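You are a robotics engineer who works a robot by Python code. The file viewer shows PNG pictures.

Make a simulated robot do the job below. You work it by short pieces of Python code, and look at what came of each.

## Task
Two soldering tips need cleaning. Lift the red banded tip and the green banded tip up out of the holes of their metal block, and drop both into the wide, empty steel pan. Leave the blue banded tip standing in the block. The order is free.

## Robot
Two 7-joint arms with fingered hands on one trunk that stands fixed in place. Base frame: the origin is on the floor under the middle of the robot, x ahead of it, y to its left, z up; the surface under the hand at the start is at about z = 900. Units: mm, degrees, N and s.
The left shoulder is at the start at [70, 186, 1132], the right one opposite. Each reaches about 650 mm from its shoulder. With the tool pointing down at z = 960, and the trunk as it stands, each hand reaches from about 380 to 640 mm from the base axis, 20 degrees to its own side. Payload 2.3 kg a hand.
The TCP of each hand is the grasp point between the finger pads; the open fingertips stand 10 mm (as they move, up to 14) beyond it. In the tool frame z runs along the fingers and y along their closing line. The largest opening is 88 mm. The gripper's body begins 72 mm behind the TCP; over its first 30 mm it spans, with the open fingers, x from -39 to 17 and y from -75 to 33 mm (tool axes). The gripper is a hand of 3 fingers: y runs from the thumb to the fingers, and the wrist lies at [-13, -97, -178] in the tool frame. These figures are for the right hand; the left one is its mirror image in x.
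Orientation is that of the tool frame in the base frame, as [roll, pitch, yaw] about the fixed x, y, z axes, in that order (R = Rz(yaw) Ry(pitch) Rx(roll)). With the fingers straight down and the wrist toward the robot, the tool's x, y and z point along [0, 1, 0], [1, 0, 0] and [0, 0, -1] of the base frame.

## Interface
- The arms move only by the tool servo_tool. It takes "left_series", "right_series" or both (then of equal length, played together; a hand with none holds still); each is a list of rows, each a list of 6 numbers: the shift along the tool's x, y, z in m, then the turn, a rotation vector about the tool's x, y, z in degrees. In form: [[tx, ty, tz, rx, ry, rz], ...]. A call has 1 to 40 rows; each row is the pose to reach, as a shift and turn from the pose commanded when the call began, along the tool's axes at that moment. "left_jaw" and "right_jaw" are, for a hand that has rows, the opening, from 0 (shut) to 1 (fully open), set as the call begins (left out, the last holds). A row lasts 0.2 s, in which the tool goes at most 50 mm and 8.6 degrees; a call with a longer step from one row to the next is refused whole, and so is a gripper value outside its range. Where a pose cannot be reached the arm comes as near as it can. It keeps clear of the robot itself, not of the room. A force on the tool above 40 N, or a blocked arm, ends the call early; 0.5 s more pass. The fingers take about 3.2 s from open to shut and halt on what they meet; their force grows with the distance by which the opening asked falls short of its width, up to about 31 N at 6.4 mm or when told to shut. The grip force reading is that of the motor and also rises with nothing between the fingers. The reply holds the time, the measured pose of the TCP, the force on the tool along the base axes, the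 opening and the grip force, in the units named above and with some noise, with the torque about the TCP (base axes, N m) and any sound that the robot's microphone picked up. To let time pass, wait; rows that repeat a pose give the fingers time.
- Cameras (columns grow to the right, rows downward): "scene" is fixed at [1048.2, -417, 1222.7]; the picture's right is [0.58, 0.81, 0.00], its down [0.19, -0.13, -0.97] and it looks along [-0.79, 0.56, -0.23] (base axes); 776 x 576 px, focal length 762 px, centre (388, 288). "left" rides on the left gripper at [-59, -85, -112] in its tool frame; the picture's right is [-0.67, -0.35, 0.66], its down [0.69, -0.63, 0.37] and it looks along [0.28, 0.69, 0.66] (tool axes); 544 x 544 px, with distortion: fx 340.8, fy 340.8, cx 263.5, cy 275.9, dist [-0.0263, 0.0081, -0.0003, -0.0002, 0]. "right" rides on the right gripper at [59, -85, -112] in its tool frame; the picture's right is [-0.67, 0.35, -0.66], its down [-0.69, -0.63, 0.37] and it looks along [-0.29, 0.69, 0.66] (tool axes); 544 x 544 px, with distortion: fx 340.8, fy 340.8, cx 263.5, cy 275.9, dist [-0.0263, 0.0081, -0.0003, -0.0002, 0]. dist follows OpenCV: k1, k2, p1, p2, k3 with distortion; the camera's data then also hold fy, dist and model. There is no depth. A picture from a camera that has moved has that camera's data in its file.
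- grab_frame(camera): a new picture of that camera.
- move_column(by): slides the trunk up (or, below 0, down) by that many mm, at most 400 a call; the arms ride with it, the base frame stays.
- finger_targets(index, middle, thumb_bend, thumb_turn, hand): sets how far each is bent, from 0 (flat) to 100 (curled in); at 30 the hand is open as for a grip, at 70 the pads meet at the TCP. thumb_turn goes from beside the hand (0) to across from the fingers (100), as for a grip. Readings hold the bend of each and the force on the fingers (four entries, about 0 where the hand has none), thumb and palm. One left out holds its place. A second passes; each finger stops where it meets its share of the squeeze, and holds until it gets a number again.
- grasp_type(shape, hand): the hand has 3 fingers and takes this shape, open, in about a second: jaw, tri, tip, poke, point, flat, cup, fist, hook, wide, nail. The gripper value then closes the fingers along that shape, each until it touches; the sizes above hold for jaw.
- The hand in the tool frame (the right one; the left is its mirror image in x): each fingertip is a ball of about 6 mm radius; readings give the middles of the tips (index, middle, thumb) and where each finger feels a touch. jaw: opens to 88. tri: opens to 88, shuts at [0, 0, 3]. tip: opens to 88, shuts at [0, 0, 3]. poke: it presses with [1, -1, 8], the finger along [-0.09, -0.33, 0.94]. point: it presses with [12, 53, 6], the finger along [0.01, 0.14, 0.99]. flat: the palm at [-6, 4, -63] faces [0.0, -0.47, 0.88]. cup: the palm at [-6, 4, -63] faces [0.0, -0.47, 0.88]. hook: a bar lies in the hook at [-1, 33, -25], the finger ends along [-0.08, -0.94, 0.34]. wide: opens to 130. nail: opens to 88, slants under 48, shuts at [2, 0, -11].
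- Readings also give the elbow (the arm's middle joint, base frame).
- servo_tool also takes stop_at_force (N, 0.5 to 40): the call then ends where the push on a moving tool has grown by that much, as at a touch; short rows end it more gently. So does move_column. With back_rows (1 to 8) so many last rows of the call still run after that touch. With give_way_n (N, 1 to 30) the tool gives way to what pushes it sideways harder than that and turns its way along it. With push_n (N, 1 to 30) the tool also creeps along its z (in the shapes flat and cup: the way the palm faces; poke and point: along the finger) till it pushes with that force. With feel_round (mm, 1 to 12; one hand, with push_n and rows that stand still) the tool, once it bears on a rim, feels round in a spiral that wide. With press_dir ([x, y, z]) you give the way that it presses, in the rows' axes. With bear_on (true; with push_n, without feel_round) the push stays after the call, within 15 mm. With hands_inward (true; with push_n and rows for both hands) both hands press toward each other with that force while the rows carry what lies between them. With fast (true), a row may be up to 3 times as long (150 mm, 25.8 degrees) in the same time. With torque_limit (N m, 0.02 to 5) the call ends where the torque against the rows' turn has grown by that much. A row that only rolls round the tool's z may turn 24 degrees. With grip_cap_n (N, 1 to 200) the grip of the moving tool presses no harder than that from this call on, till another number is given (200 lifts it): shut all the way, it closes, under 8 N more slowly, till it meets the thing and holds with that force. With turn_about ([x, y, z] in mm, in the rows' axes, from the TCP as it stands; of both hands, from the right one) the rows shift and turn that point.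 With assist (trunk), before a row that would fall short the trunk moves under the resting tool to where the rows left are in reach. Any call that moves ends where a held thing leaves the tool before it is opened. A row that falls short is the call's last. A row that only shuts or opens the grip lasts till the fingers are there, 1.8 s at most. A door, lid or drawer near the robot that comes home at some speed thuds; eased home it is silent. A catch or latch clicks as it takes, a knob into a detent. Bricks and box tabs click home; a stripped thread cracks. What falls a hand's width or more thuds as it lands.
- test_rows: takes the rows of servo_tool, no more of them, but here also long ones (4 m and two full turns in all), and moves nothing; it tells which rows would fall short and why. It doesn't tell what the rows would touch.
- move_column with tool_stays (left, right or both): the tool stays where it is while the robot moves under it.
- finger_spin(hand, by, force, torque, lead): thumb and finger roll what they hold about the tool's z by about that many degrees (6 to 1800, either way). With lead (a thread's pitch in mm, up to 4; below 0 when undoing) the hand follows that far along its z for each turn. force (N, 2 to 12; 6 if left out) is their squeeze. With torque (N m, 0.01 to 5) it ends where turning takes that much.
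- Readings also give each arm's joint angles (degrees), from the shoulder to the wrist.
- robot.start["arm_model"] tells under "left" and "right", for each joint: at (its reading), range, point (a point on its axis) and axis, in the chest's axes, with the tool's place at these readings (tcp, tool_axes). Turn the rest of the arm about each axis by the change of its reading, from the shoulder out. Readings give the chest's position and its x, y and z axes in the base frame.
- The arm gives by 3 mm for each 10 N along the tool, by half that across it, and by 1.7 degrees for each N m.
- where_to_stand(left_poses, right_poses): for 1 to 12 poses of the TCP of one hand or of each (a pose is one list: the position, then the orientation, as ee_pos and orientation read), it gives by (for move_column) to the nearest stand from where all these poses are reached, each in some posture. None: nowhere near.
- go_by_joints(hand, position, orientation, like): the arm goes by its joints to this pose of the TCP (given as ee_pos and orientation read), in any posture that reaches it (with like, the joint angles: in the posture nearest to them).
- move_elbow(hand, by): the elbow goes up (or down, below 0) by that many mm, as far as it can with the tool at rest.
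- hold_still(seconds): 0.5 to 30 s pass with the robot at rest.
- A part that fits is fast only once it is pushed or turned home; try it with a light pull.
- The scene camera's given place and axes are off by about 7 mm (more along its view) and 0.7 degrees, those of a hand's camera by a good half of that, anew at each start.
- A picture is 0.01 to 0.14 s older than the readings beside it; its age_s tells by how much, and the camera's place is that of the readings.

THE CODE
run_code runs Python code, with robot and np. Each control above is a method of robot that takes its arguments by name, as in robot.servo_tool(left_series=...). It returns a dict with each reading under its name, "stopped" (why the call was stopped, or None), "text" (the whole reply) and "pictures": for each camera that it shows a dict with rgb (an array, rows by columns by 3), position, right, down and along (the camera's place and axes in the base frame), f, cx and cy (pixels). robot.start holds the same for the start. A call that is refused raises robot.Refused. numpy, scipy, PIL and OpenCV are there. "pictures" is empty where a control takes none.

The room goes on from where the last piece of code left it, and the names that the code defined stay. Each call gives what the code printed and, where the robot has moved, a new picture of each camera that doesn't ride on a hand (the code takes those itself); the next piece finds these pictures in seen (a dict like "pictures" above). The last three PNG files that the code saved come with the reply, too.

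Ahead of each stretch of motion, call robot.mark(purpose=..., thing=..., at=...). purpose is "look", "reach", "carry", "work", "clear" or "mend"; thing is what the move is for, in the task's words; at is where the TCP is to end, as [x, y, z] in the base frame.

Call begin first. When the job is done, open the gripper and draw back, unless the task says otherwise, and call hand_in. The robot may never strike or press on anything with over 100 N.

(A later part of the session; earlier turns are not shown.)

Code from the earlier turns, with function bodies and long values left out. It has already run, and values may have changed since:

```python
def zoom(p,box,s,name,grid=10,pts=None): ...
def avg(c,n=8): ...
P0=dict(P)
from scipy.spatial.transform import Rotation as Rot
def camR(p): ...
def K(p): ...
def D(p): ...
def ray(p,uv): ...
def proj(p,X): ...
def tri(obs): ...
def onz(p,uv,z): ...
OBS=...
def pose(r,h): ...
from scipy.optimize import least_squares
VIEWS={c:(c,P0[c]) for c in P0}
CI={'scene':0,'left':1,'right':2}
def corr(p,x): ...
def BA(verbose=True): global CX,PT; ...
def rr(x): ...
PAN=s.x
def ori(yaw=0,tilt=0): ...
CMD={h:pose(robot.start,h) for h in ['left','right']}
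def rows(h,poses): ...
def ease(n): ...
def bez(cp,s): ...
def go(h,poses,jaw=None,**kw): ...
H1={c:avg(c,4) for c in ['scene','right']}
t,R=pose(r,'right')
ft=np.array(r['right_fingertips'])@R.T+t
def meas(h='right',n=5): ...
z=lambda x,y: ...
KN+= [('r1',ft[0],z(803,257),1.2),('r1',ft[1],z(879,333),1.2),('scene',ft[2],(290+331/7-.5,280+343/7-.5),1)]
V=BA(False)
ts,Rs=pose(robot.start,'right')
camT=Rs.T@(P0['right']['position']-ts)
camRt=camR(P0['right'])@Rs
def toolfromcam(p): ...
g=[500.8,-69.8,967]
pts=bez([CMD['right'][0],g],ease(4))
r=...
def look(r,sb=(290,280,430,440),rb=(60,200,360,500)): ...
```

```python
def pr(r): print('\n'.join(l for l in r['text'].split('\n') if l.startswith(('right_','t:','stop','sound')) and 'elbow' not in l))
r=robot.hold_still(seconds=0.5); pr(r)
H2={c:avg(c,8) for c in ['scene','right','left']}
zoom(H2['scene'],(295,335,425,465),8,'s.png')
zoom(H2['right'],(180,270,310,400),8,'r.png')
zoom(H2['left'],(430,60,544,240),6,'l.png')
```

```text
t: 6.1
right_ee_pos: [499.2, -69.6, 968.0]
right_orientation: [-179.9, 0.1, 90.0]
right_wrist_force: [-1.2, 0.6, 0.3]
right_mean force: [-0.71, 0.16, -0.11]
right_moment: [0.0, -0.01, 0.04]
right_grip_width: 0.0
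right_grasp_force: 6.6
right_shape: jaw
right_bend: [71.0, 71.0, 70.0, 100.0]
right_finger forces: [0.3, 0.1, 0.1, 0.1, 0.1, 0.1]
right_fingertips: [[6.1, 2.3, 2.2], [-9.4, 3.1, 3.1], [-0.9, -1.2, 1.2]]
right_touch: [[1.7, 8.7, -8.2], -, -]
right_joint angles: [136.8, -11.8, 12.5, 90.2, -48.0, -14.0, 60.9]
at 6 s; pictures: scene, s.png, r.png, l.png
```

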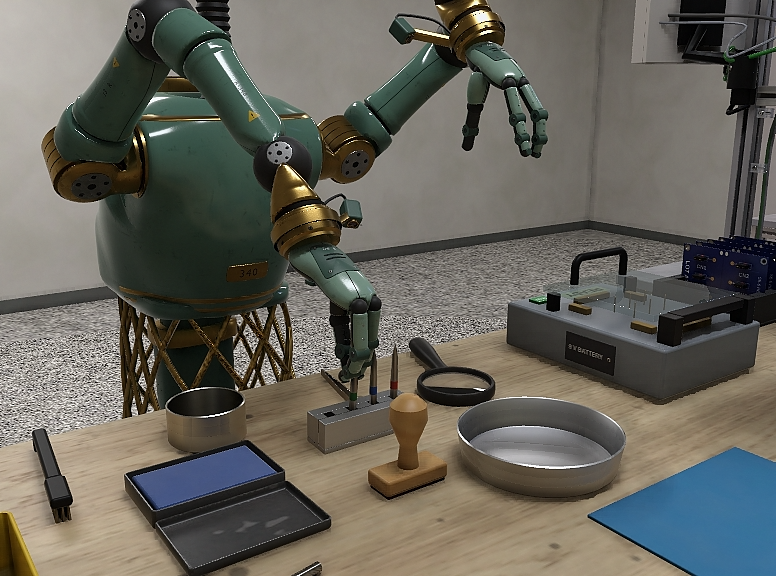

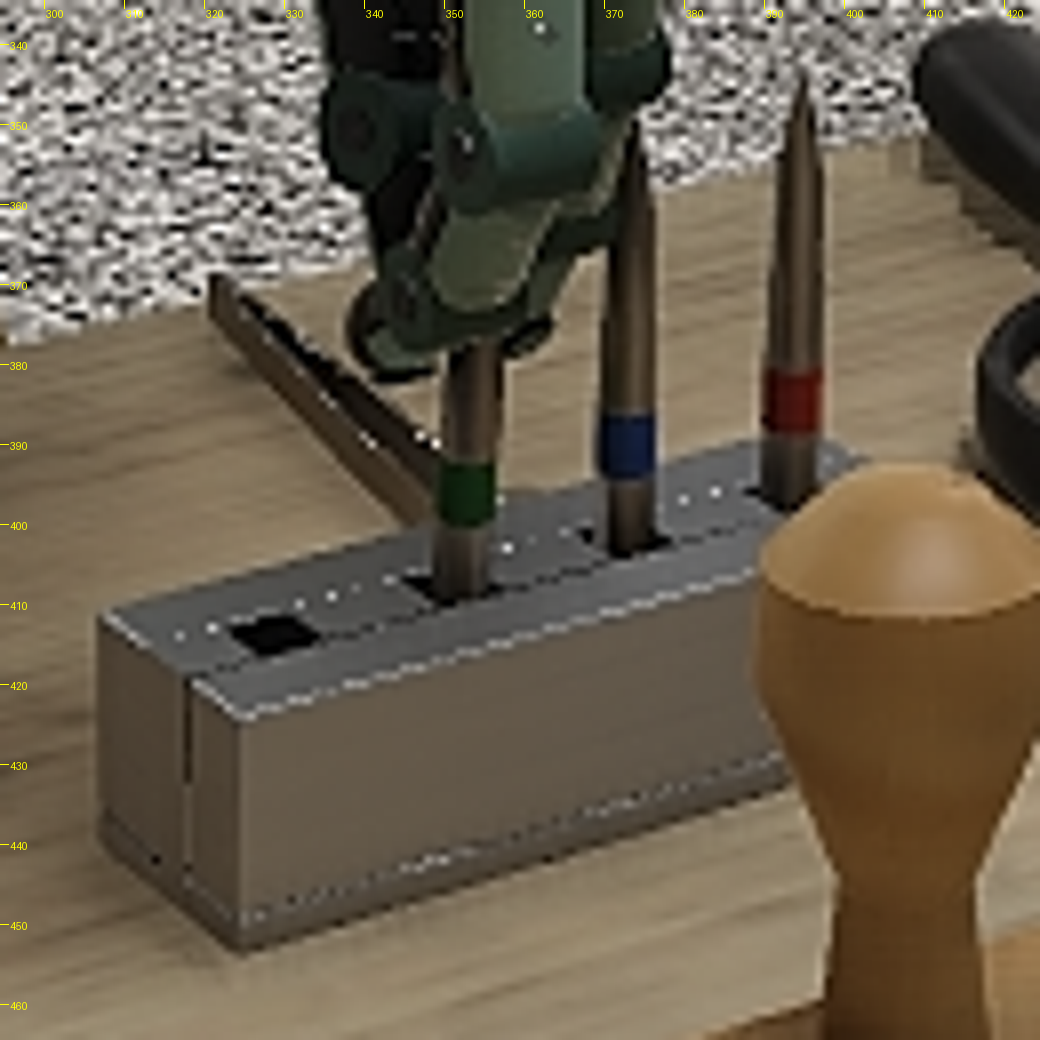

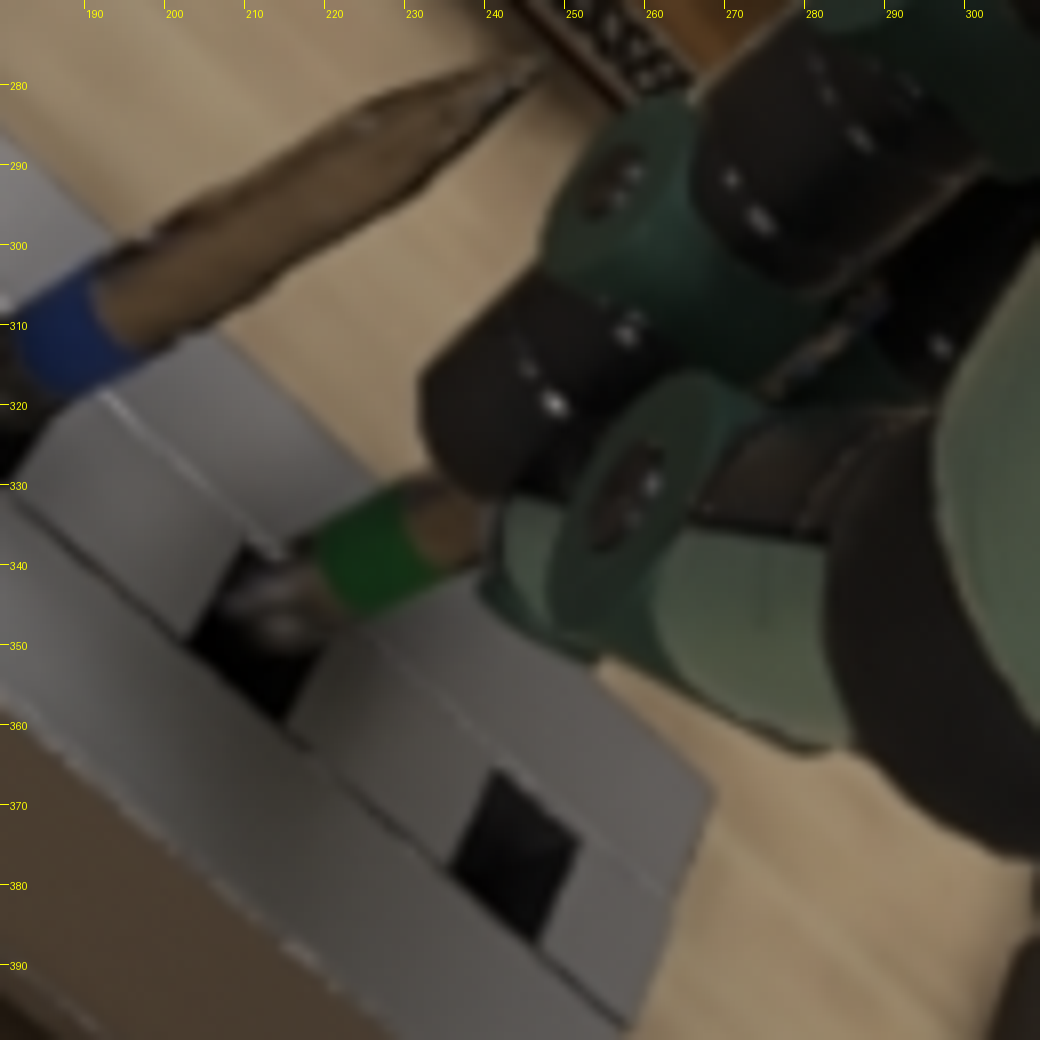

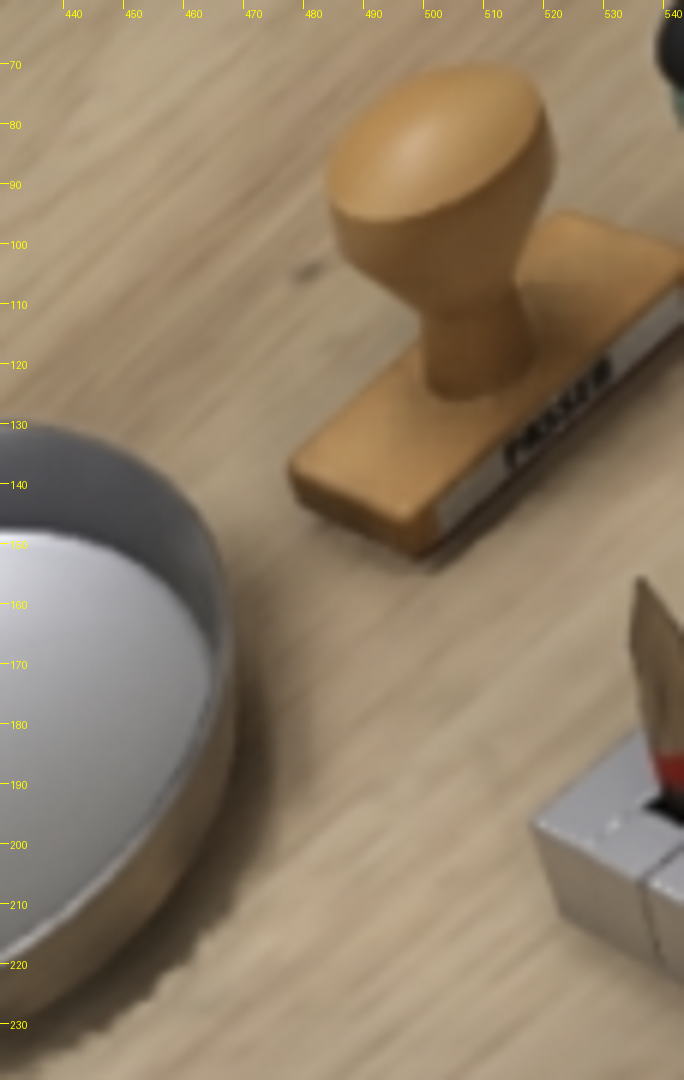

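```python
robot.mark(purpose='mend',thing='green banded tip',at=[494,-69.8,1003])
pts=[[499.3,-69.8,967],[497,-69.8,967.5],[494.8,-69.8,969],[493.8,-69.8,974],[493.8,-69.8,985],[493.8,-69.8,997],[494,-69.8,1003]]
r=go('right',[(p,ori()) for p in pts])
H3=look(r)
```

```text
t: 8.0
right_ee_pos: [492.4, -70.6, 1003.7]
right_orientation: [-179.8, 0.1, 90.0]
right_wrist_force: [-0.5, -0.5, -1.0]
right_moment: [-0.03, 0.02, -0.03]
right_grip_width: 0.0
right_grasp_force: 10.1
right_shape: jaw
right_bend: [71.0, 71.0, 70.0, 100.0]
right_finger forces: [0.1, 0.0, 0.1, 0.0, 0.0, 0.0]
right_fingertips: [[4.4, 3.4, 2.5], [-10.6, 2.8, 3.0], [-1.3, -0.3, 0.8]]
right_joint angles: [142.5, -6.2, 18.7, 91.6, -49.9, -21.6, 58.9]
right_elbow: [222.9, -153.1, 1298.4]
right joints allow a turn about the tool's z of: [10.0, -90.0]
trunk travel left (down, up): [-690.0, 150.0]
chest position: [5.6, 1.3, 1131.3]
chest axes: [[1.0, 0.0, -0.0048], [0.0, 1.0, -0.0016], [0.0048, 0.0016, 1.0]]
at 8 s; pictures: scene, s.png, r.png
```

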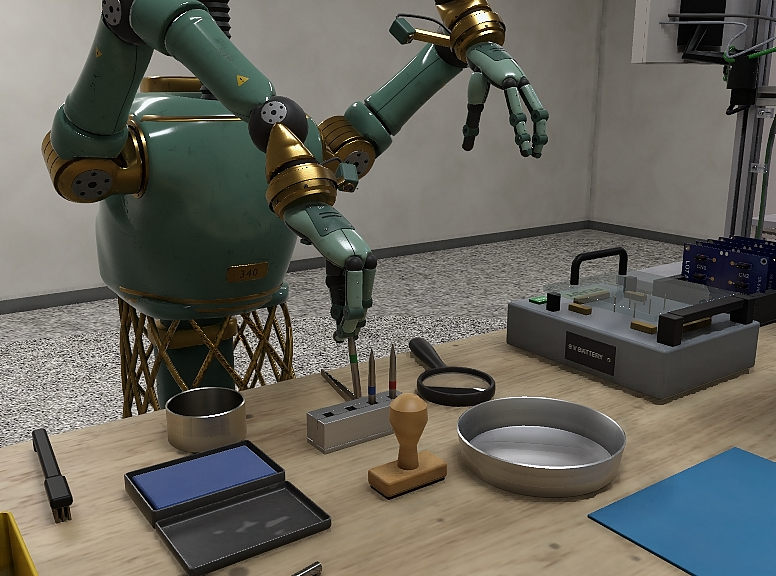

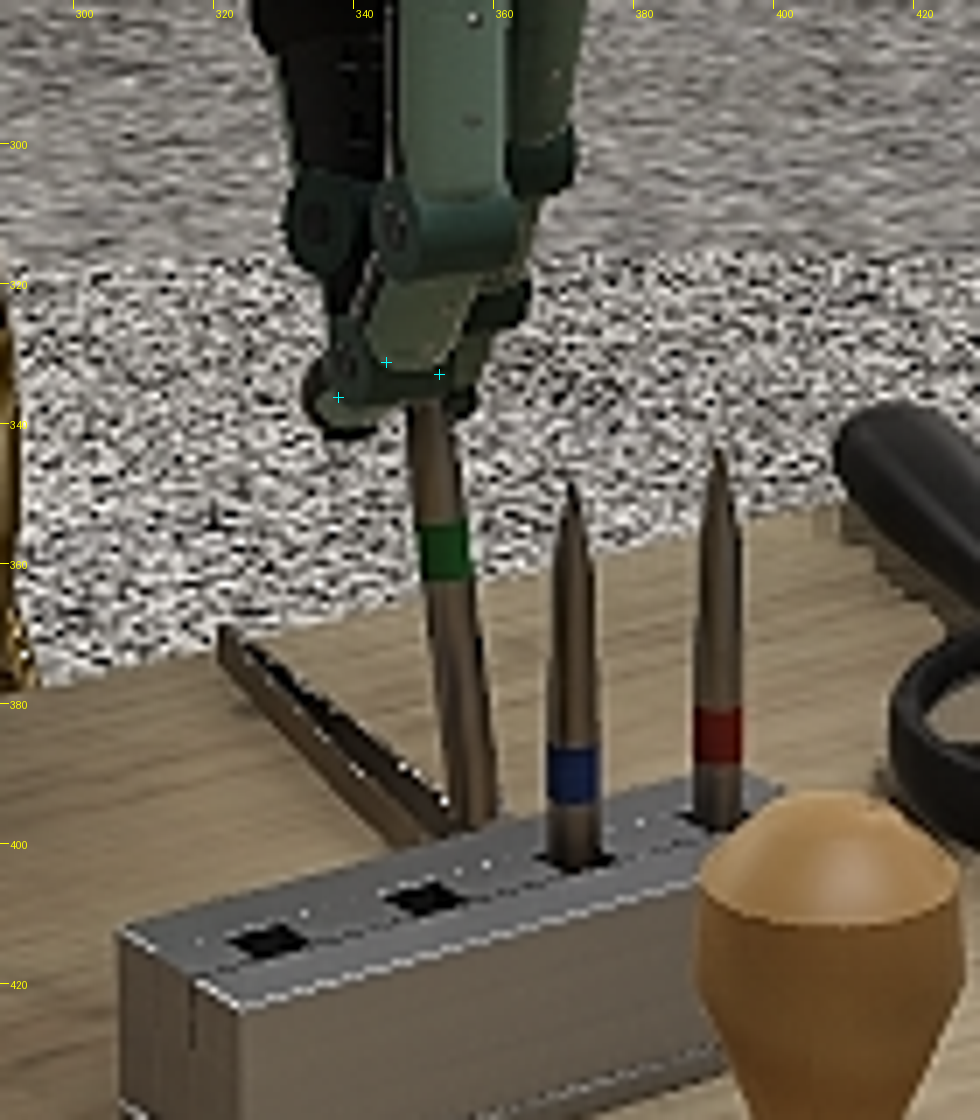

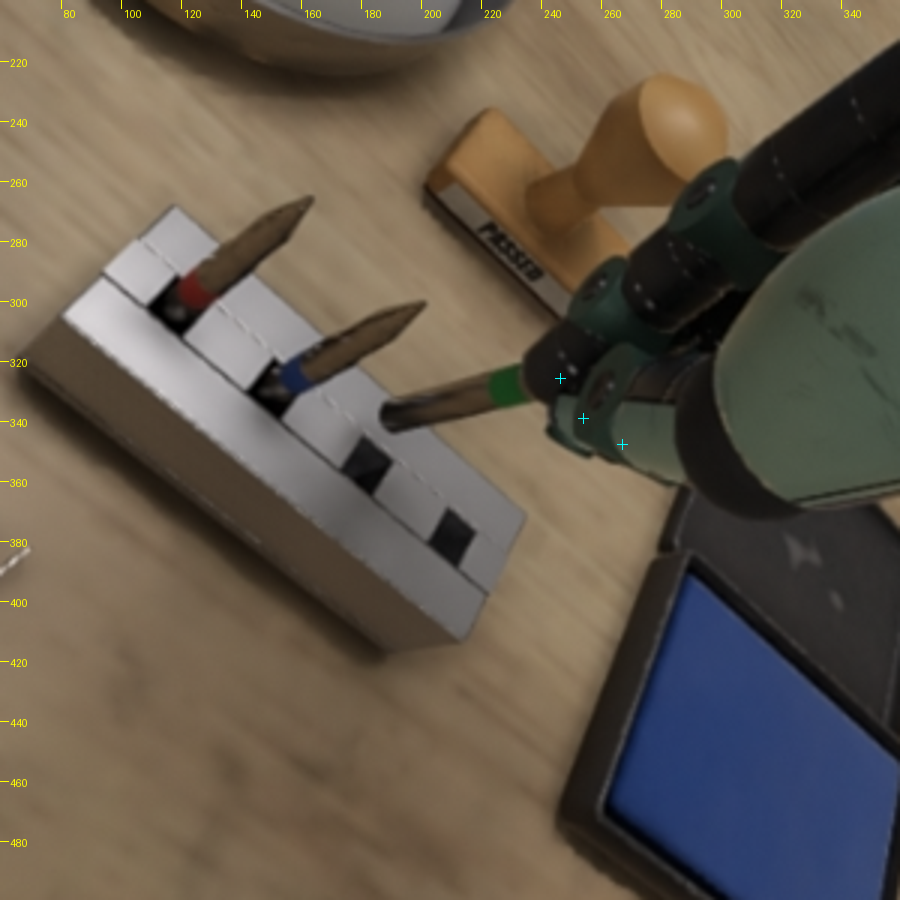

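```python
Vs=corr(H3['scene'],CX[0]);Vr=corr(H3['right'],CX[2]); t,R=pose(r,'right')
for n,a,b in [('end',(473,825),(388,417)),('band',(444,551),(507,386))]:
    X,e=tri([(Vs,(290+a[0]/7-.5,280+a[1]/7-.5)),(Vr,(60+b[0]/3-.5,200+b[1]/3-.5))]); print(n,X,R.T@(X-t),e)
X,e=tri([(corr(H2['scene'],CX[0]),(295+467/8-.5,335+494/8-.5)),(corr(H2['right'],CX[2]),(180+372/8-.5,270+553/8-.5))]); print('band before',X,R.T@(X-[499.2,-69.6,967.8]),e)
H4={c:avg(c,3) for c in ['scene','right']}
zoom(H4['scene'],(290,280,430,440),7,'s.png'); zoom(H4['right'],(180,270,310,400),8,'r.png')
```

```text
end [504.77 -66.22 941.67] [ 4.48 12.58 61.98] [array([ 1.2, -0.1]), array([0.6, 1.8])]
band [502.76 -69.03 979.62] [ 1.61 10.45 24.04] [array([ 1.2, -0. ]), array([0.7, 1.9])]
band before [503.14 -71.09 943.3 ] [-1.45  4.02 24.49] [array([-0.,  0.]), array([-0., -0.])]
at 8 s; pictures: s.png, r.png
```

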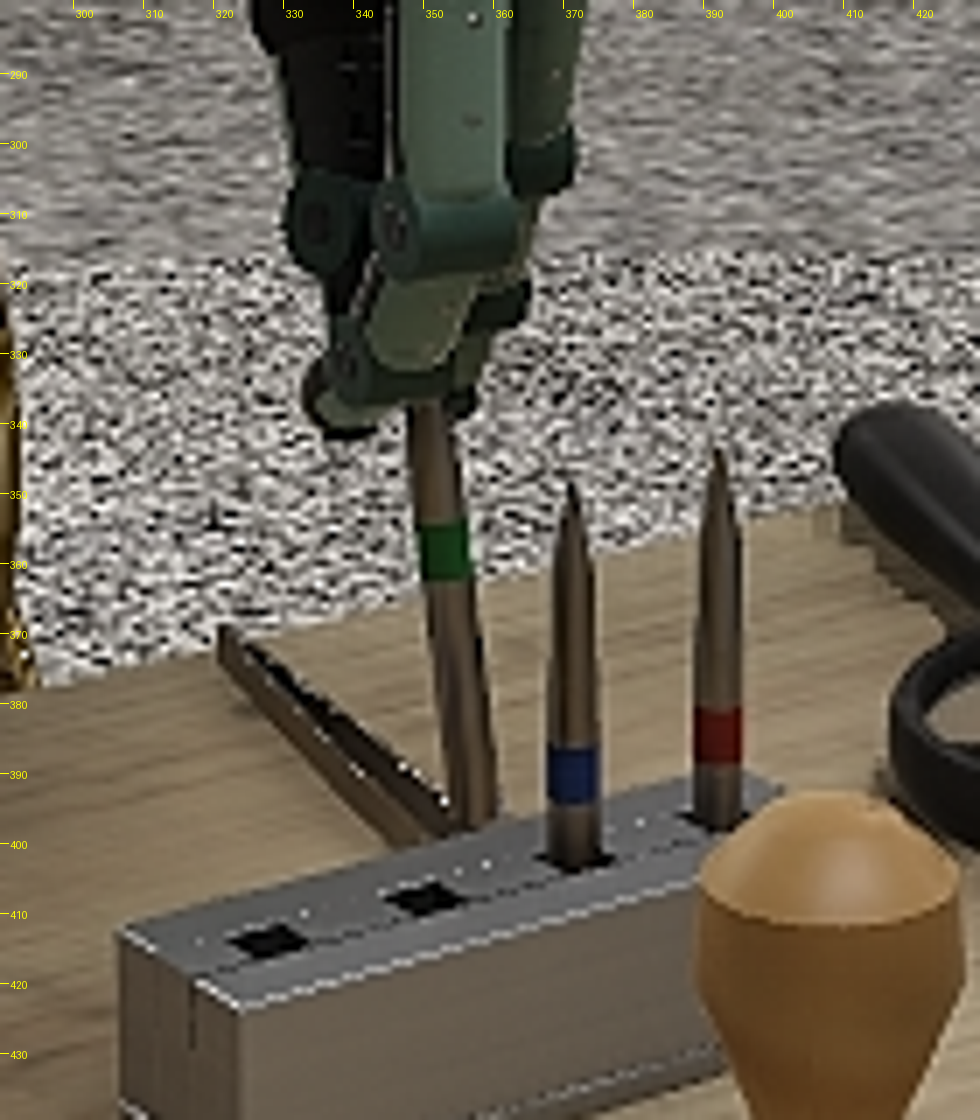

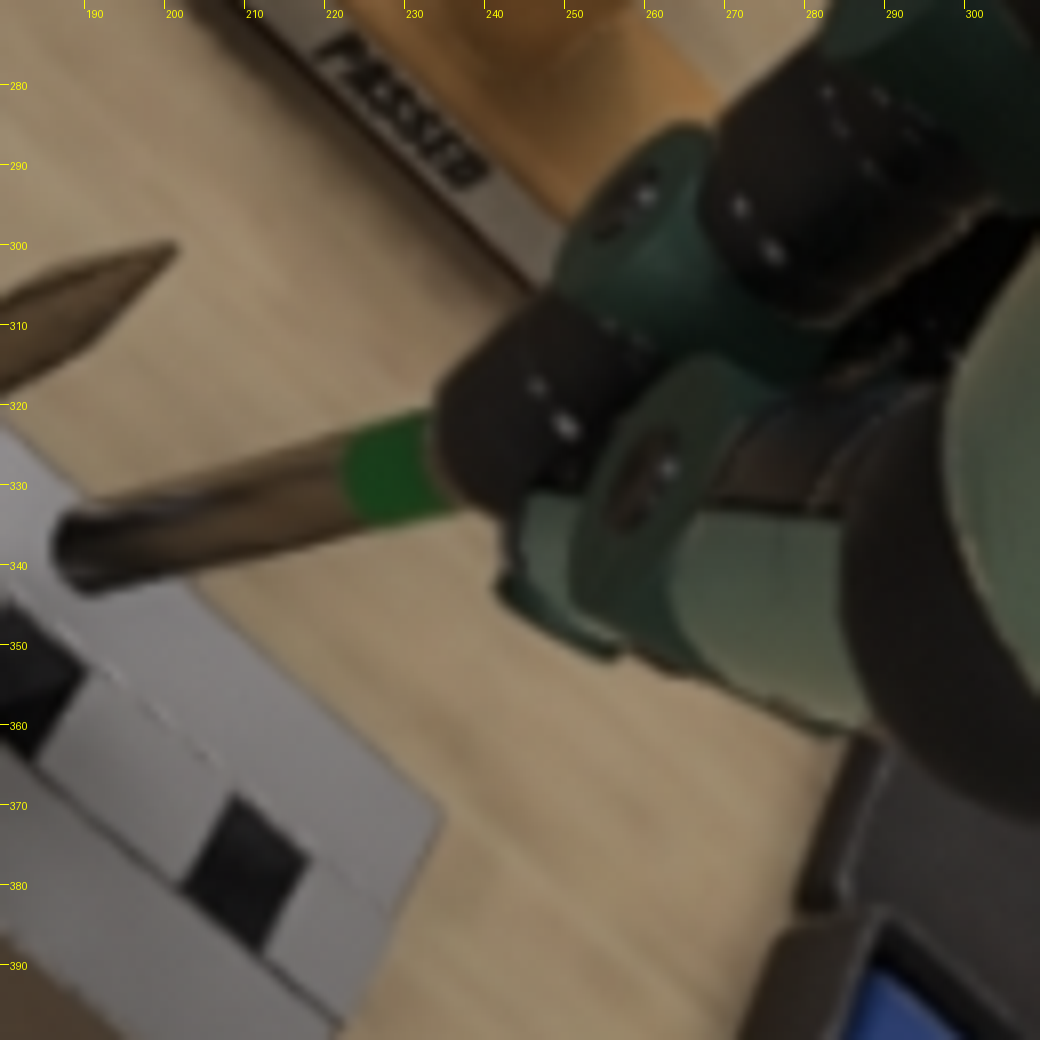

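```python
yw,tl=22,28
d=np.array([np.cos(np.radians(yw)),np.sin(np.radians(yw))]); lft=np.array([-d[1],d[0]])
c=PAN[:2]-22*d-12*lft; dropG=[c[0],c[1],972]
def arc(cp,n,a0,a1,lo=0.1,hi=0.9):
    s=ease(n); pts=bez(cp,s); u=np.clip((s-lo)/(hi-lo),0,1); u=u*u*(3-2*u)
    return [(p,ori(*(np.array(a0)*(1-k)+np.array(a1)*k))) for p,k in zip(pts,u)]
ps=arc([CMD['right'][0],[525,-72,1030],[c[0],c[1],1035],dropG],16,(0,0),(yw,tl),0.05,0.95)
for p,Rr in ps:
    e=p+Rr@[4,12.5,62]; ev=p+Rr@[0,9,-3]-[0,0,65]
    print(p.round(),e.round(),'r_pan',np.linalg.norm(e[:2]-PAN[:2]).round(),'| hang',ev[2].round(),np.linalg.norm(ev[:2]-PAN[:2]).round(),'blue',np.linalg.norm(ev[:2]-PT['btop'][:2]).round(),'stamp',np.linalg.norm(e[:2]-[599,-80]).round())
tr=robot.test_rows(right_series=rows('right',ps))['text'];print(tr)
```

```text
[ 495.  -70. 1004.] [508. -66. 942.] r_pan 163.0 | hang 942.0 169.0 blue 22.0 stamp 93.0
[ 498.  -70. 1006.] [511. -66. 944.] r_pan 161.0 | hang 944.0 166.0 blue 23.0 stamp 89.0
[ 504.  -68. 1010.] [517. -64. 948.] r_pan 155.0 | hang 948.0 161.0 blue 24.0 stamp 84.0
[ 512.  -65. 1014.] [526. -61. 952.] r_pan 146.0 | hang 952.0 152.0 blue 28.0 stamp 75.0
[ 524.  -59. 1018.] [539. -54. 956.] r_pan 132.0 | hang 956.0 140.0 blue 35.0 stamp 65.0
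[ 537.  -50. 1021.] [556. -44. 960.] r_pan 114.0 | hang 959.0 124.0 blue 46.0 stamp 56.0
[ 552.  -39. 1022.] [574. -32. 963.] r_pan 92.0 | hang 961.0 105.0 blue 62.0 stamp 54.0
[ 568.  -26. 1021.] [594. -17. 964.] r_pan 68.0 | hang 961.0 86.0 blue 79.0 stamp 63.0
[ 582.  -14. 1018.] [612.  -2. 963.] r_pan 46.0 | hang 959.0 67.0 blue 97.0 stamp 79.0
[ 595.   -3. 1013.] [627.  11. 960.] r_pan 27.0 | hang 954.0 50.0 blue 113.0 stamp 96.0
[ 605.    6. 1005.] [639.  23. 955.] r_pan 16.0 | hang 947.0 37.0 blue 125.0 stamp 110.0
[612.  13. 997.] [647.  30. 947.] r_pan 15.0 | hang 938.0 28.0 blue 134.0 stamp 120.0
[616.  16. 988.] [651.  35. 939.] r_pan 18.0 | hang 930.0 23.0 blue 139.0 stamp 126.0
[618.  18. 980.] [653.  37. 931.] r_pan 19.0 | hang 922.0 20.0 blue 142.0 stamp 129.0
[618.  19. 974.] [654.  37. 925.] r_pan 20.0 | hang 916.0 20.0 blue 142.0 stamp 129.0
[618.  19. 972.] [654.  37. 923.] r_pan 20.0 | hang 914.0 20.0 blue 142.0 stamp 129.0
every row is in reach
right fingertips at the last pose, as now bent (base frame): [[619.0, 23.0, 971.0], [624.0, 10.0, 971.0], [618.0, 16.0, 971.0]]
at 8 s; pictures: scene
```

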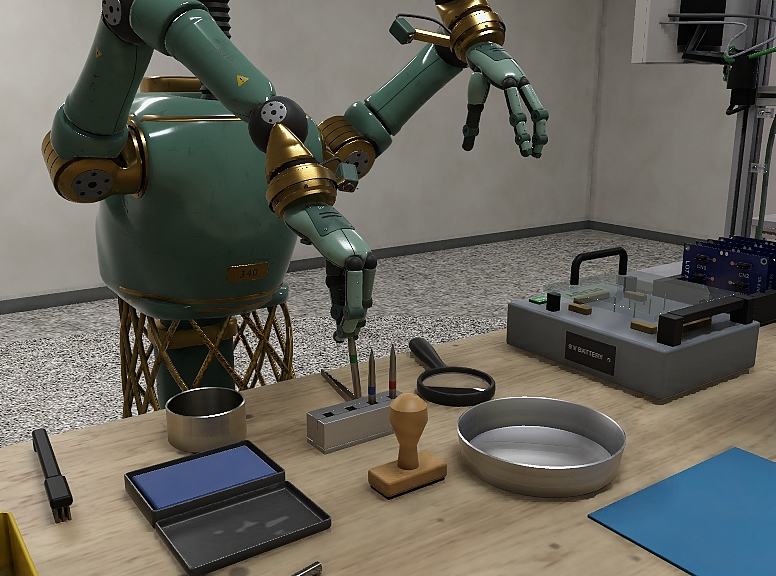

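```python
robot.mark(purpose='carry',thing='green banded tip',at=[float(x) for x in dropG])
r=go('right',ps)
H5=look(r,sb=(300,260,640,510),rb=(0,100,444,544))
```

```text
t: 12.8
right_ee_pos: [617.2, 17.8, 972.7]
right_orientation: [152.1, -0.1, 111.8]
right_wrist_force: [0.1, 0.2, -0.1]
right_moment: [0.02, 0.01, 0.01]
right_grip_width: 0.0
right_grasp_force: 2.8
right_shape: jaw
right_bend: [70.0, 71.0, 73.0, 100.0]
right_finger forces: [0.1, 0.0, 0.0, 0.0, 0.1, 0.0]
right_fingertips: [[6.9, 0.7, 2.9], [-10.0, 2.5, 4.3], [-1.3, -1.1, -0.4]]
right_joint angles: [102.2, 0.4, 45.6, 54.7, -140.6, -16.3, 97.5]
right_elbow: [294.5, -167.5, 1164.4]
right joints allow a turn about the tool's z of: [50.0, -30.0]
trunk travel left (down, up): [-690.0, 150.0]
chest position: [5.7, 1.3, 1133.0]
chest axes: [[1.0, 0.0, -0.0055], [0.0, 1.0, -0.0014], [0.0055, 0.0014, 1.0]]
at 13 s; pictures: scene, s.png, r.png
```

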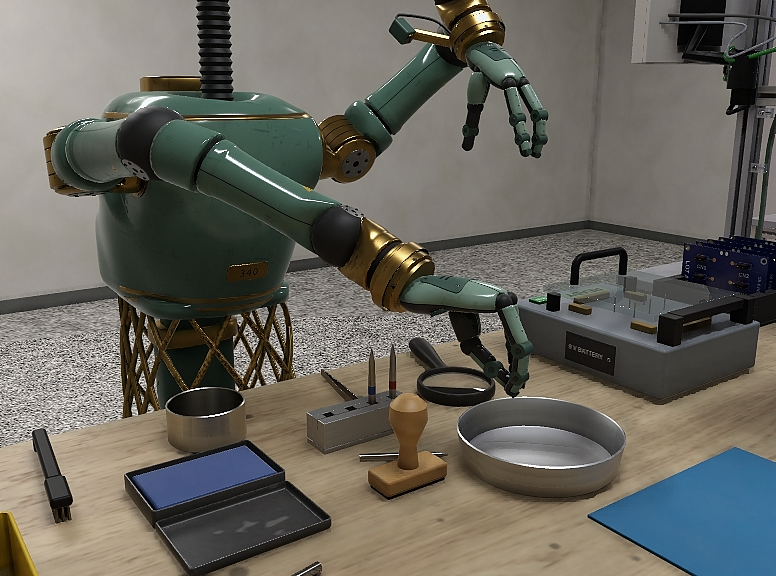

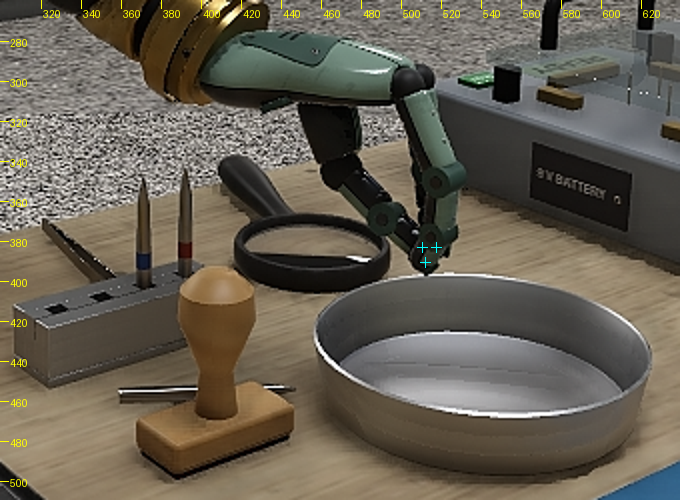

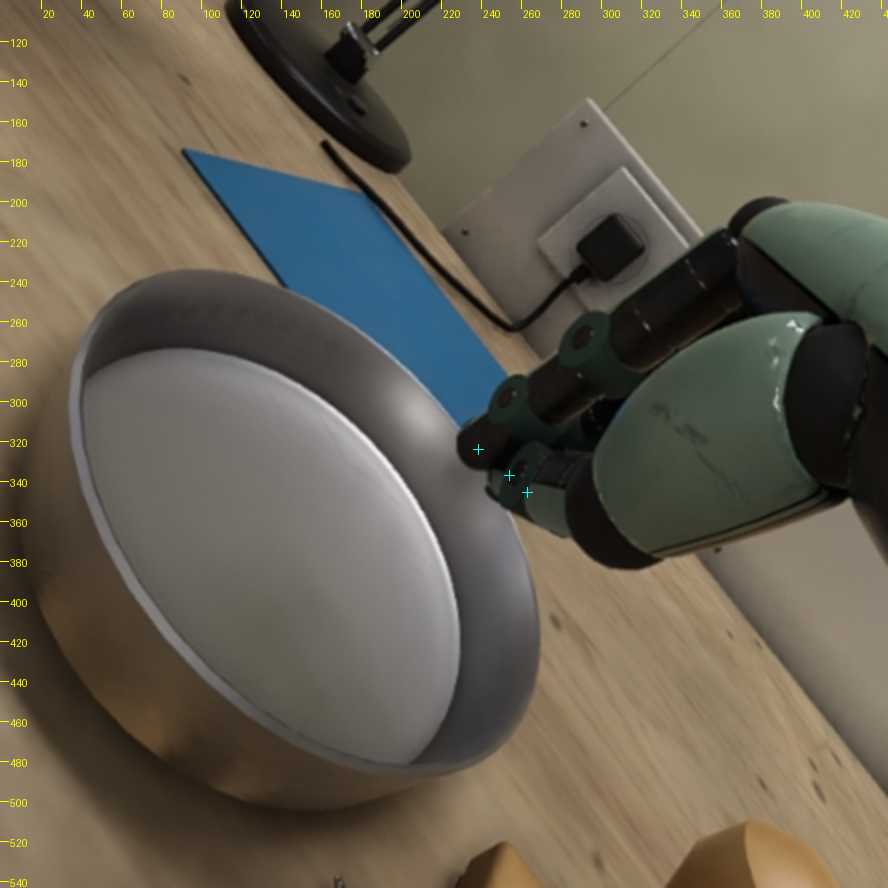

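```python
H5={c:avg(c,8) for c in ['scene','right','left']}
zoom(H5['scene'],(300,385,480,505),7,'s.png')
zoom(H5['left'],(430,60,544,240),6,'l.png')
zoom(H5['right'],(100,440,444,544),4,'r.png',grid=20)
```

```text
at 13 s; pictures: s.png, l.png, r.png
```

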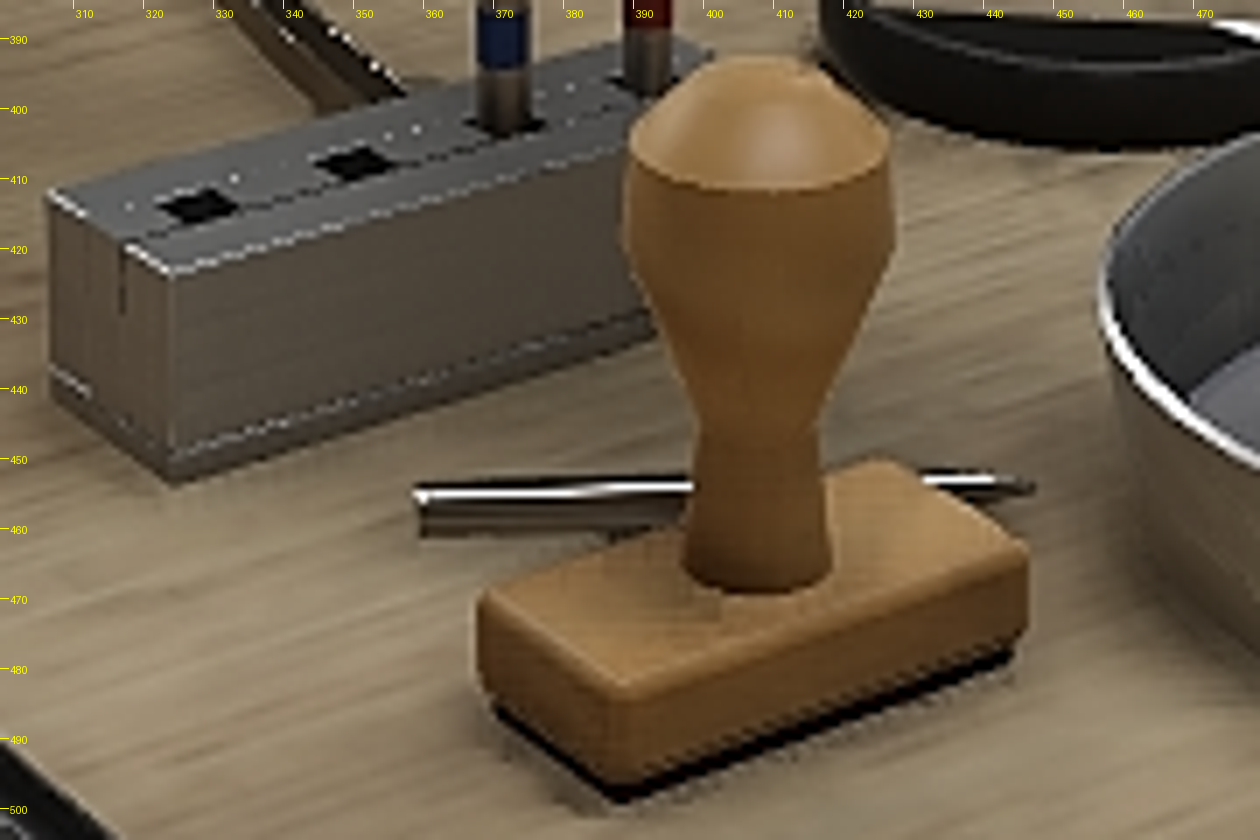

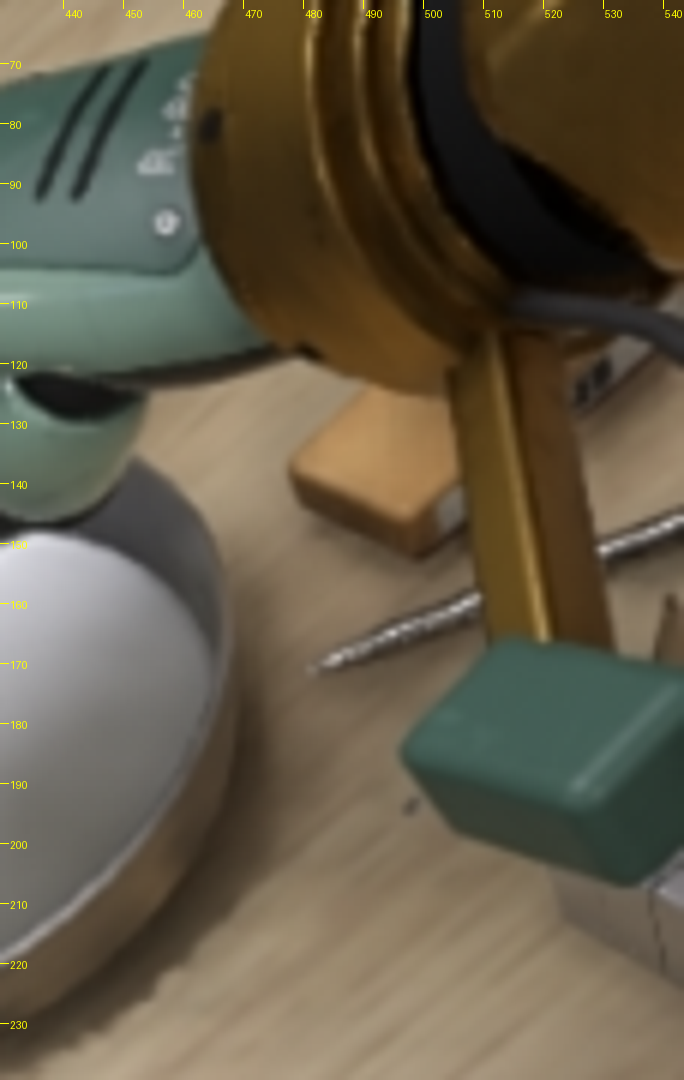

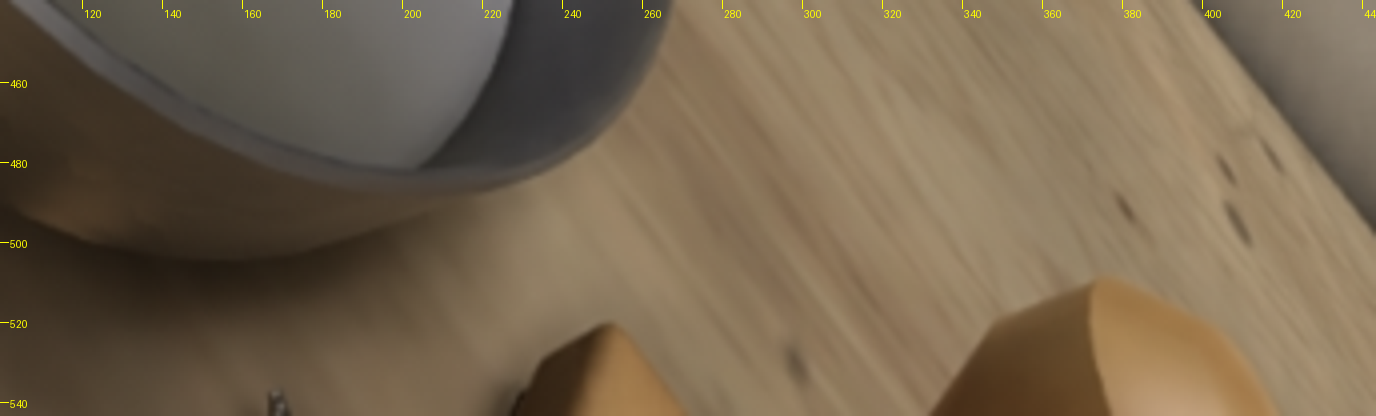

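```python
W={c:corr(H5[c],CX[CI[c]]) for c in H5}
S=lambda x,y:(300+x/7-.5,385+y/7-.5)
ZT=PT['kA'][2];print('table',ZT)
print('point',tri([(W['scene'],S(1037,487)),(W['left'],(430+308/6-.5,60+672/6-.5)),(W['right'],(100+277/4-.5,440+392/4-.5))]))
A=onz(W['scene'],S(417,511),ZT+3.25);B=onz(W['scene'],S(1037,487),ZT+3.25);print(A,B,np.linalg.norm(A-B),np.degrees(np.arctan2(*(B-A)[[1,0]])))
print('left',onz(W['left'],(543.5,146.3),ZT+3.25),onz(W['left'],(480.8,171.5),ZT+3.25))
print('stamp bottom',[onz(W['scene'],S(*q),ZT) for q in [(492,714),(622,805),(1014,660)]])
for zz in [916,918,920]:
  print('stamp top',[onz(W['scene'],S(*q),zz) for q in [(478,595),(622,690),(1028,545),(885,458)]])
  print('   r0',[onz(V['right'],(q[0]/4-.5,q[1]/4-.5),zz) for q in [(630,995),(690,940),(538,793),(473,840)]])
print('block',[PT[k] for k in ['c_near_r','c_far_r','c_far_l','c_near_l']],onz(W['scene'],S(172,488),ZT))
print('knob',tri([(V['scene'],(408,404)),(V['right'],(168.5,198.5)),(V['left'],(501.5,83.5))]))
s=least_squares(rr,[620,20,935,70]); print('pan',s.x); PAN=s.x
```

```text
table 900.3025222310148
point (array([583.66, -24.61, 904.83]), [array([-0.2,  0.1]), array([0.2, 0.2]), array([ 0.6, -1.2])])
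[542.02 -90.15 903.55] [581.69 -22.75 903.55] 78.20955685686859 59.522414430441835
left [556.33 -75.67 903.55] [584.91 -25.13 903.55]
stamp bottom [array([ 584.68, -107.6 ,  900.3 ]), array([ 610.3 , -107.12,  900.3 ]), array([609.93, -49.59, 900.3 ])]
stamp top [array([ 584.46, -109.3 ,  916.  ]), array([ 612.29, -108.53,  916.  ]), array([611.73, -49.3 , 916.  ]), array([584.04, -49.08, 916.  ])]
   r0 [array([ 582.72, -107.5 ,  916.  ]), array([ 612.51, -108.7 ,  916.  ]), array([612.29, -50.16, 916.  ]), array([584.43, -49.47, 916.  ])]
stamp top [array([ 587.64, -111.41,  918.  ]), array([ 615.28, -110.64,  918.  ]), array([614.73, -51.82, 918.  ]), array([587.22, -51.6 , 918.  ])]
   r0 [array([ 581.24, -107.44,  918.  ]), array([ 610.84, -108.64,  918.  ]), array([610.62, -50.46, 918.  ]), array([582.93, -49.78, 918.  ])]
stamp top [array([ 590.81, -113.52,  920.  ]), array([ 618.27, -112.76,  920.  ]), array([617.72, -54.33, 920.  ]), array([590.4 , -54.12, 920.  ])]
   r0 [array([ 579.75, -107.38,  920.  ]), array([ 609.17, -108.58,  920.  ]), array([608.95, -50.76, 920.  ]), array([581.43, -50.08, 920.  ])]
block [array([ 483.29, -109.18,  930.29]), array([ 514.41, -108.73,  930.33]), array([514.5 , -10.09, 930.27]), array([483.9 , -10.03, 930.12])] [ 513.28 -108.67  900.3 ]
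knob (array([598.02, -79.3 , 970.46]), [array([-0.2,  0. ]), array([-0.1,  0.1]), array([-0.3, -0.1])])
pan [631.88  38.35 931.06  71.48]
at 13 s; pictures: none, as the robot has not moved
```

```python
robot.mark(purpose='reach',thing='red banded tip',at=[499.3,-23.7,966])
hov=[501,-23.3,1006]
ps=arc([CMD['right'][0],[610,16,1028],[520,-18,1040],hov],11,(yw,tl),(0,0),0.05,0.95)
tr=robot.test_rows(right_series=rows('right',ps))['text'];print(tr)
if 'every row' in tr:
    r=go('right',ps,jaw=0.6)
    r=robot.grasp_type(shape='tip',hand='right'); pr(r)
    H6=look(r,sb=(320,220,480,420),rb=(100,200,400,500))
```

```text
every row is in reach
right fingertips at the last pose, as now bent (base frame): [[500.0, -17.0, 1003.0], [502.0, -34.0, 1002.0], [498.0, -26.0, 1006.0]]
t: 16.3
right_ee_pos: [500.0, -24.7, 1005.6]
right_orientation: [179.8, -0.1, 90.0]
right_wrist_force: [0.4, -0.8, -0.2]
right_moment: [-0.01, -0.02, 0.0]
right_grip_width: 54.4
right_grasp_force: 0.0
right_shape: jaw
right_bend: [45.0, 46.0, 45.0, 100.0]
right_finger forces: [0.0, 0.0, 0.0, 0.0, 0.1, 0.0]
right_fingertips: [[4.8, 33.5, 4.4], [-10.6, 32.4, 4.4], [-0.7, -32.2, 3.1]]
right_joint angles: [132.2, -0.8, 38.4, 82.5, -73.5, -40.0, 73.3]
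right_elbow: [249.4, -165.3, 1272.4]
right joints allow a turn about the tool's z of: [40.0, -80.0]
trunk travel left (down, up): [-690.0, 150.0]
chest position: [5.2, 1.5, 1133.0]
chest axes: [[1.0, 0.0, -0.005], [0.0, 1.0, -0.0016], [0.005, 0.0016, 1.0]]
t: 17.2
right_ee_pos: [500.0, -24.7, 1005.7]
right_orientation: [179.8, -0.1, 90.0]
right_wrist_force: [0.0, 0.2, -0.4]
right_moment: [0.0, 0.01, -0.01]
right_grip_width: 81.4
right_grasp_force: 0.1
right_shape: tip
right_bend: [31.0, 91.0, 35.0, 98.0]
right_finger forces: [0.1, 0.1, 0.0, 0.0, 0.0, 0.1]
right_fingertips: [[-0.1, 48.2, 2.0], [-6.9, -3.2, -38.3], [-0.2, -50.1, 1.1]]
right_joint angles: [132.2, -0.8, 38.4, 82.5, -73.5, -40.0, 73.3]
at 21 s; pictures: scene, s.png, r.png
```

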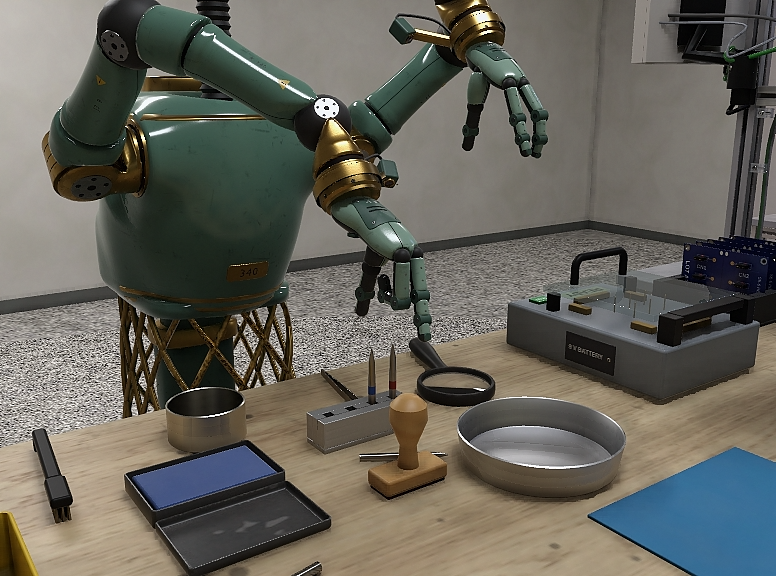

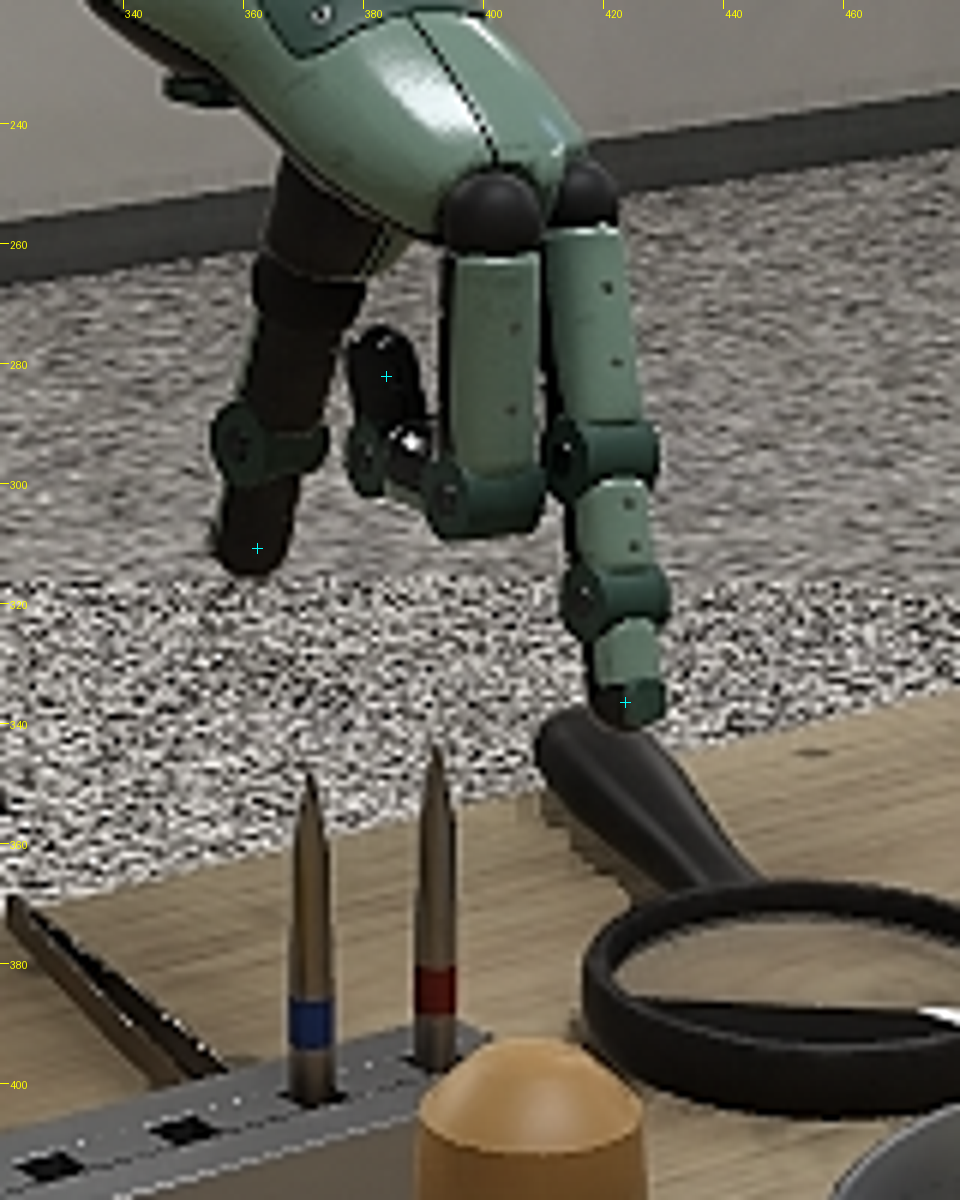

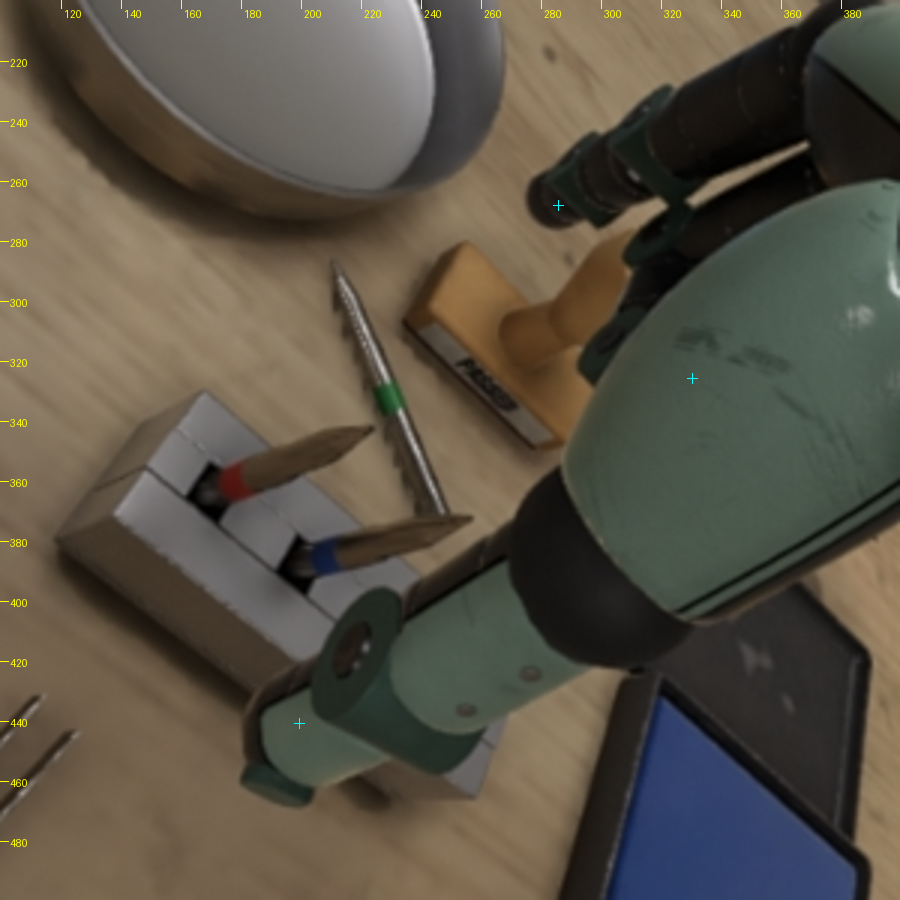

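```python
H6={c:avg(c,6) for c in ['scene','right']}
W={c:corr(H6[c],CX[CI[c]]) for c in H6}; t,R=pose(r,'right')
zoom(H6['right'],(150,275,270,405),8,'r.png',pts=proj(W['right'],[PT[k] for k in ['rtop','btop','rhole','bhole','c_far_l']]))
a,b=toolfromcam(H6['right']); print(t,a,H6['right']['position']-b@[59,-85,-112])
for k,uv in [('rtop',(224.3,342)),('btop',(257.3,372.2))]:
    X=onz(W['right'],uv,PT[k][2]); X2,e=tri([(W['right'],uv),(W['scene'],OBS[k]['scene'])]); print(k,PT[k],X,X2,e,R.T@(X-t),b.T@(X-a),b.T@(X2-a))
```

```text
[ 500.   -24.7 1005.7] [ 498.74  -23.21 1005.79] [ 498.75  -24.11 1005.45]
rtop [499.51 -23.79 984.12] [499.82 -23.24 984.12] [499.59 -23.7  984.  ] [array([0.3, 1. ]), array([ 0.5, -0. ])] [ 1.43 -0.26 21.58] [-0.02  0.99 21.68] [-0.48  0.77 21.79]
btop [499.43 -47.87 984.4 ] [499.5  -47.08 984.4 ] [499.42 -47.67 984.14] [array([0.4, 0.9]), array([0.5, 0.1])] [-22.41  -0.58  21.25] [-23.86   0.57  21.41] [-24.45   0.49  21.67]
at 28 s; pictures: r.png
```

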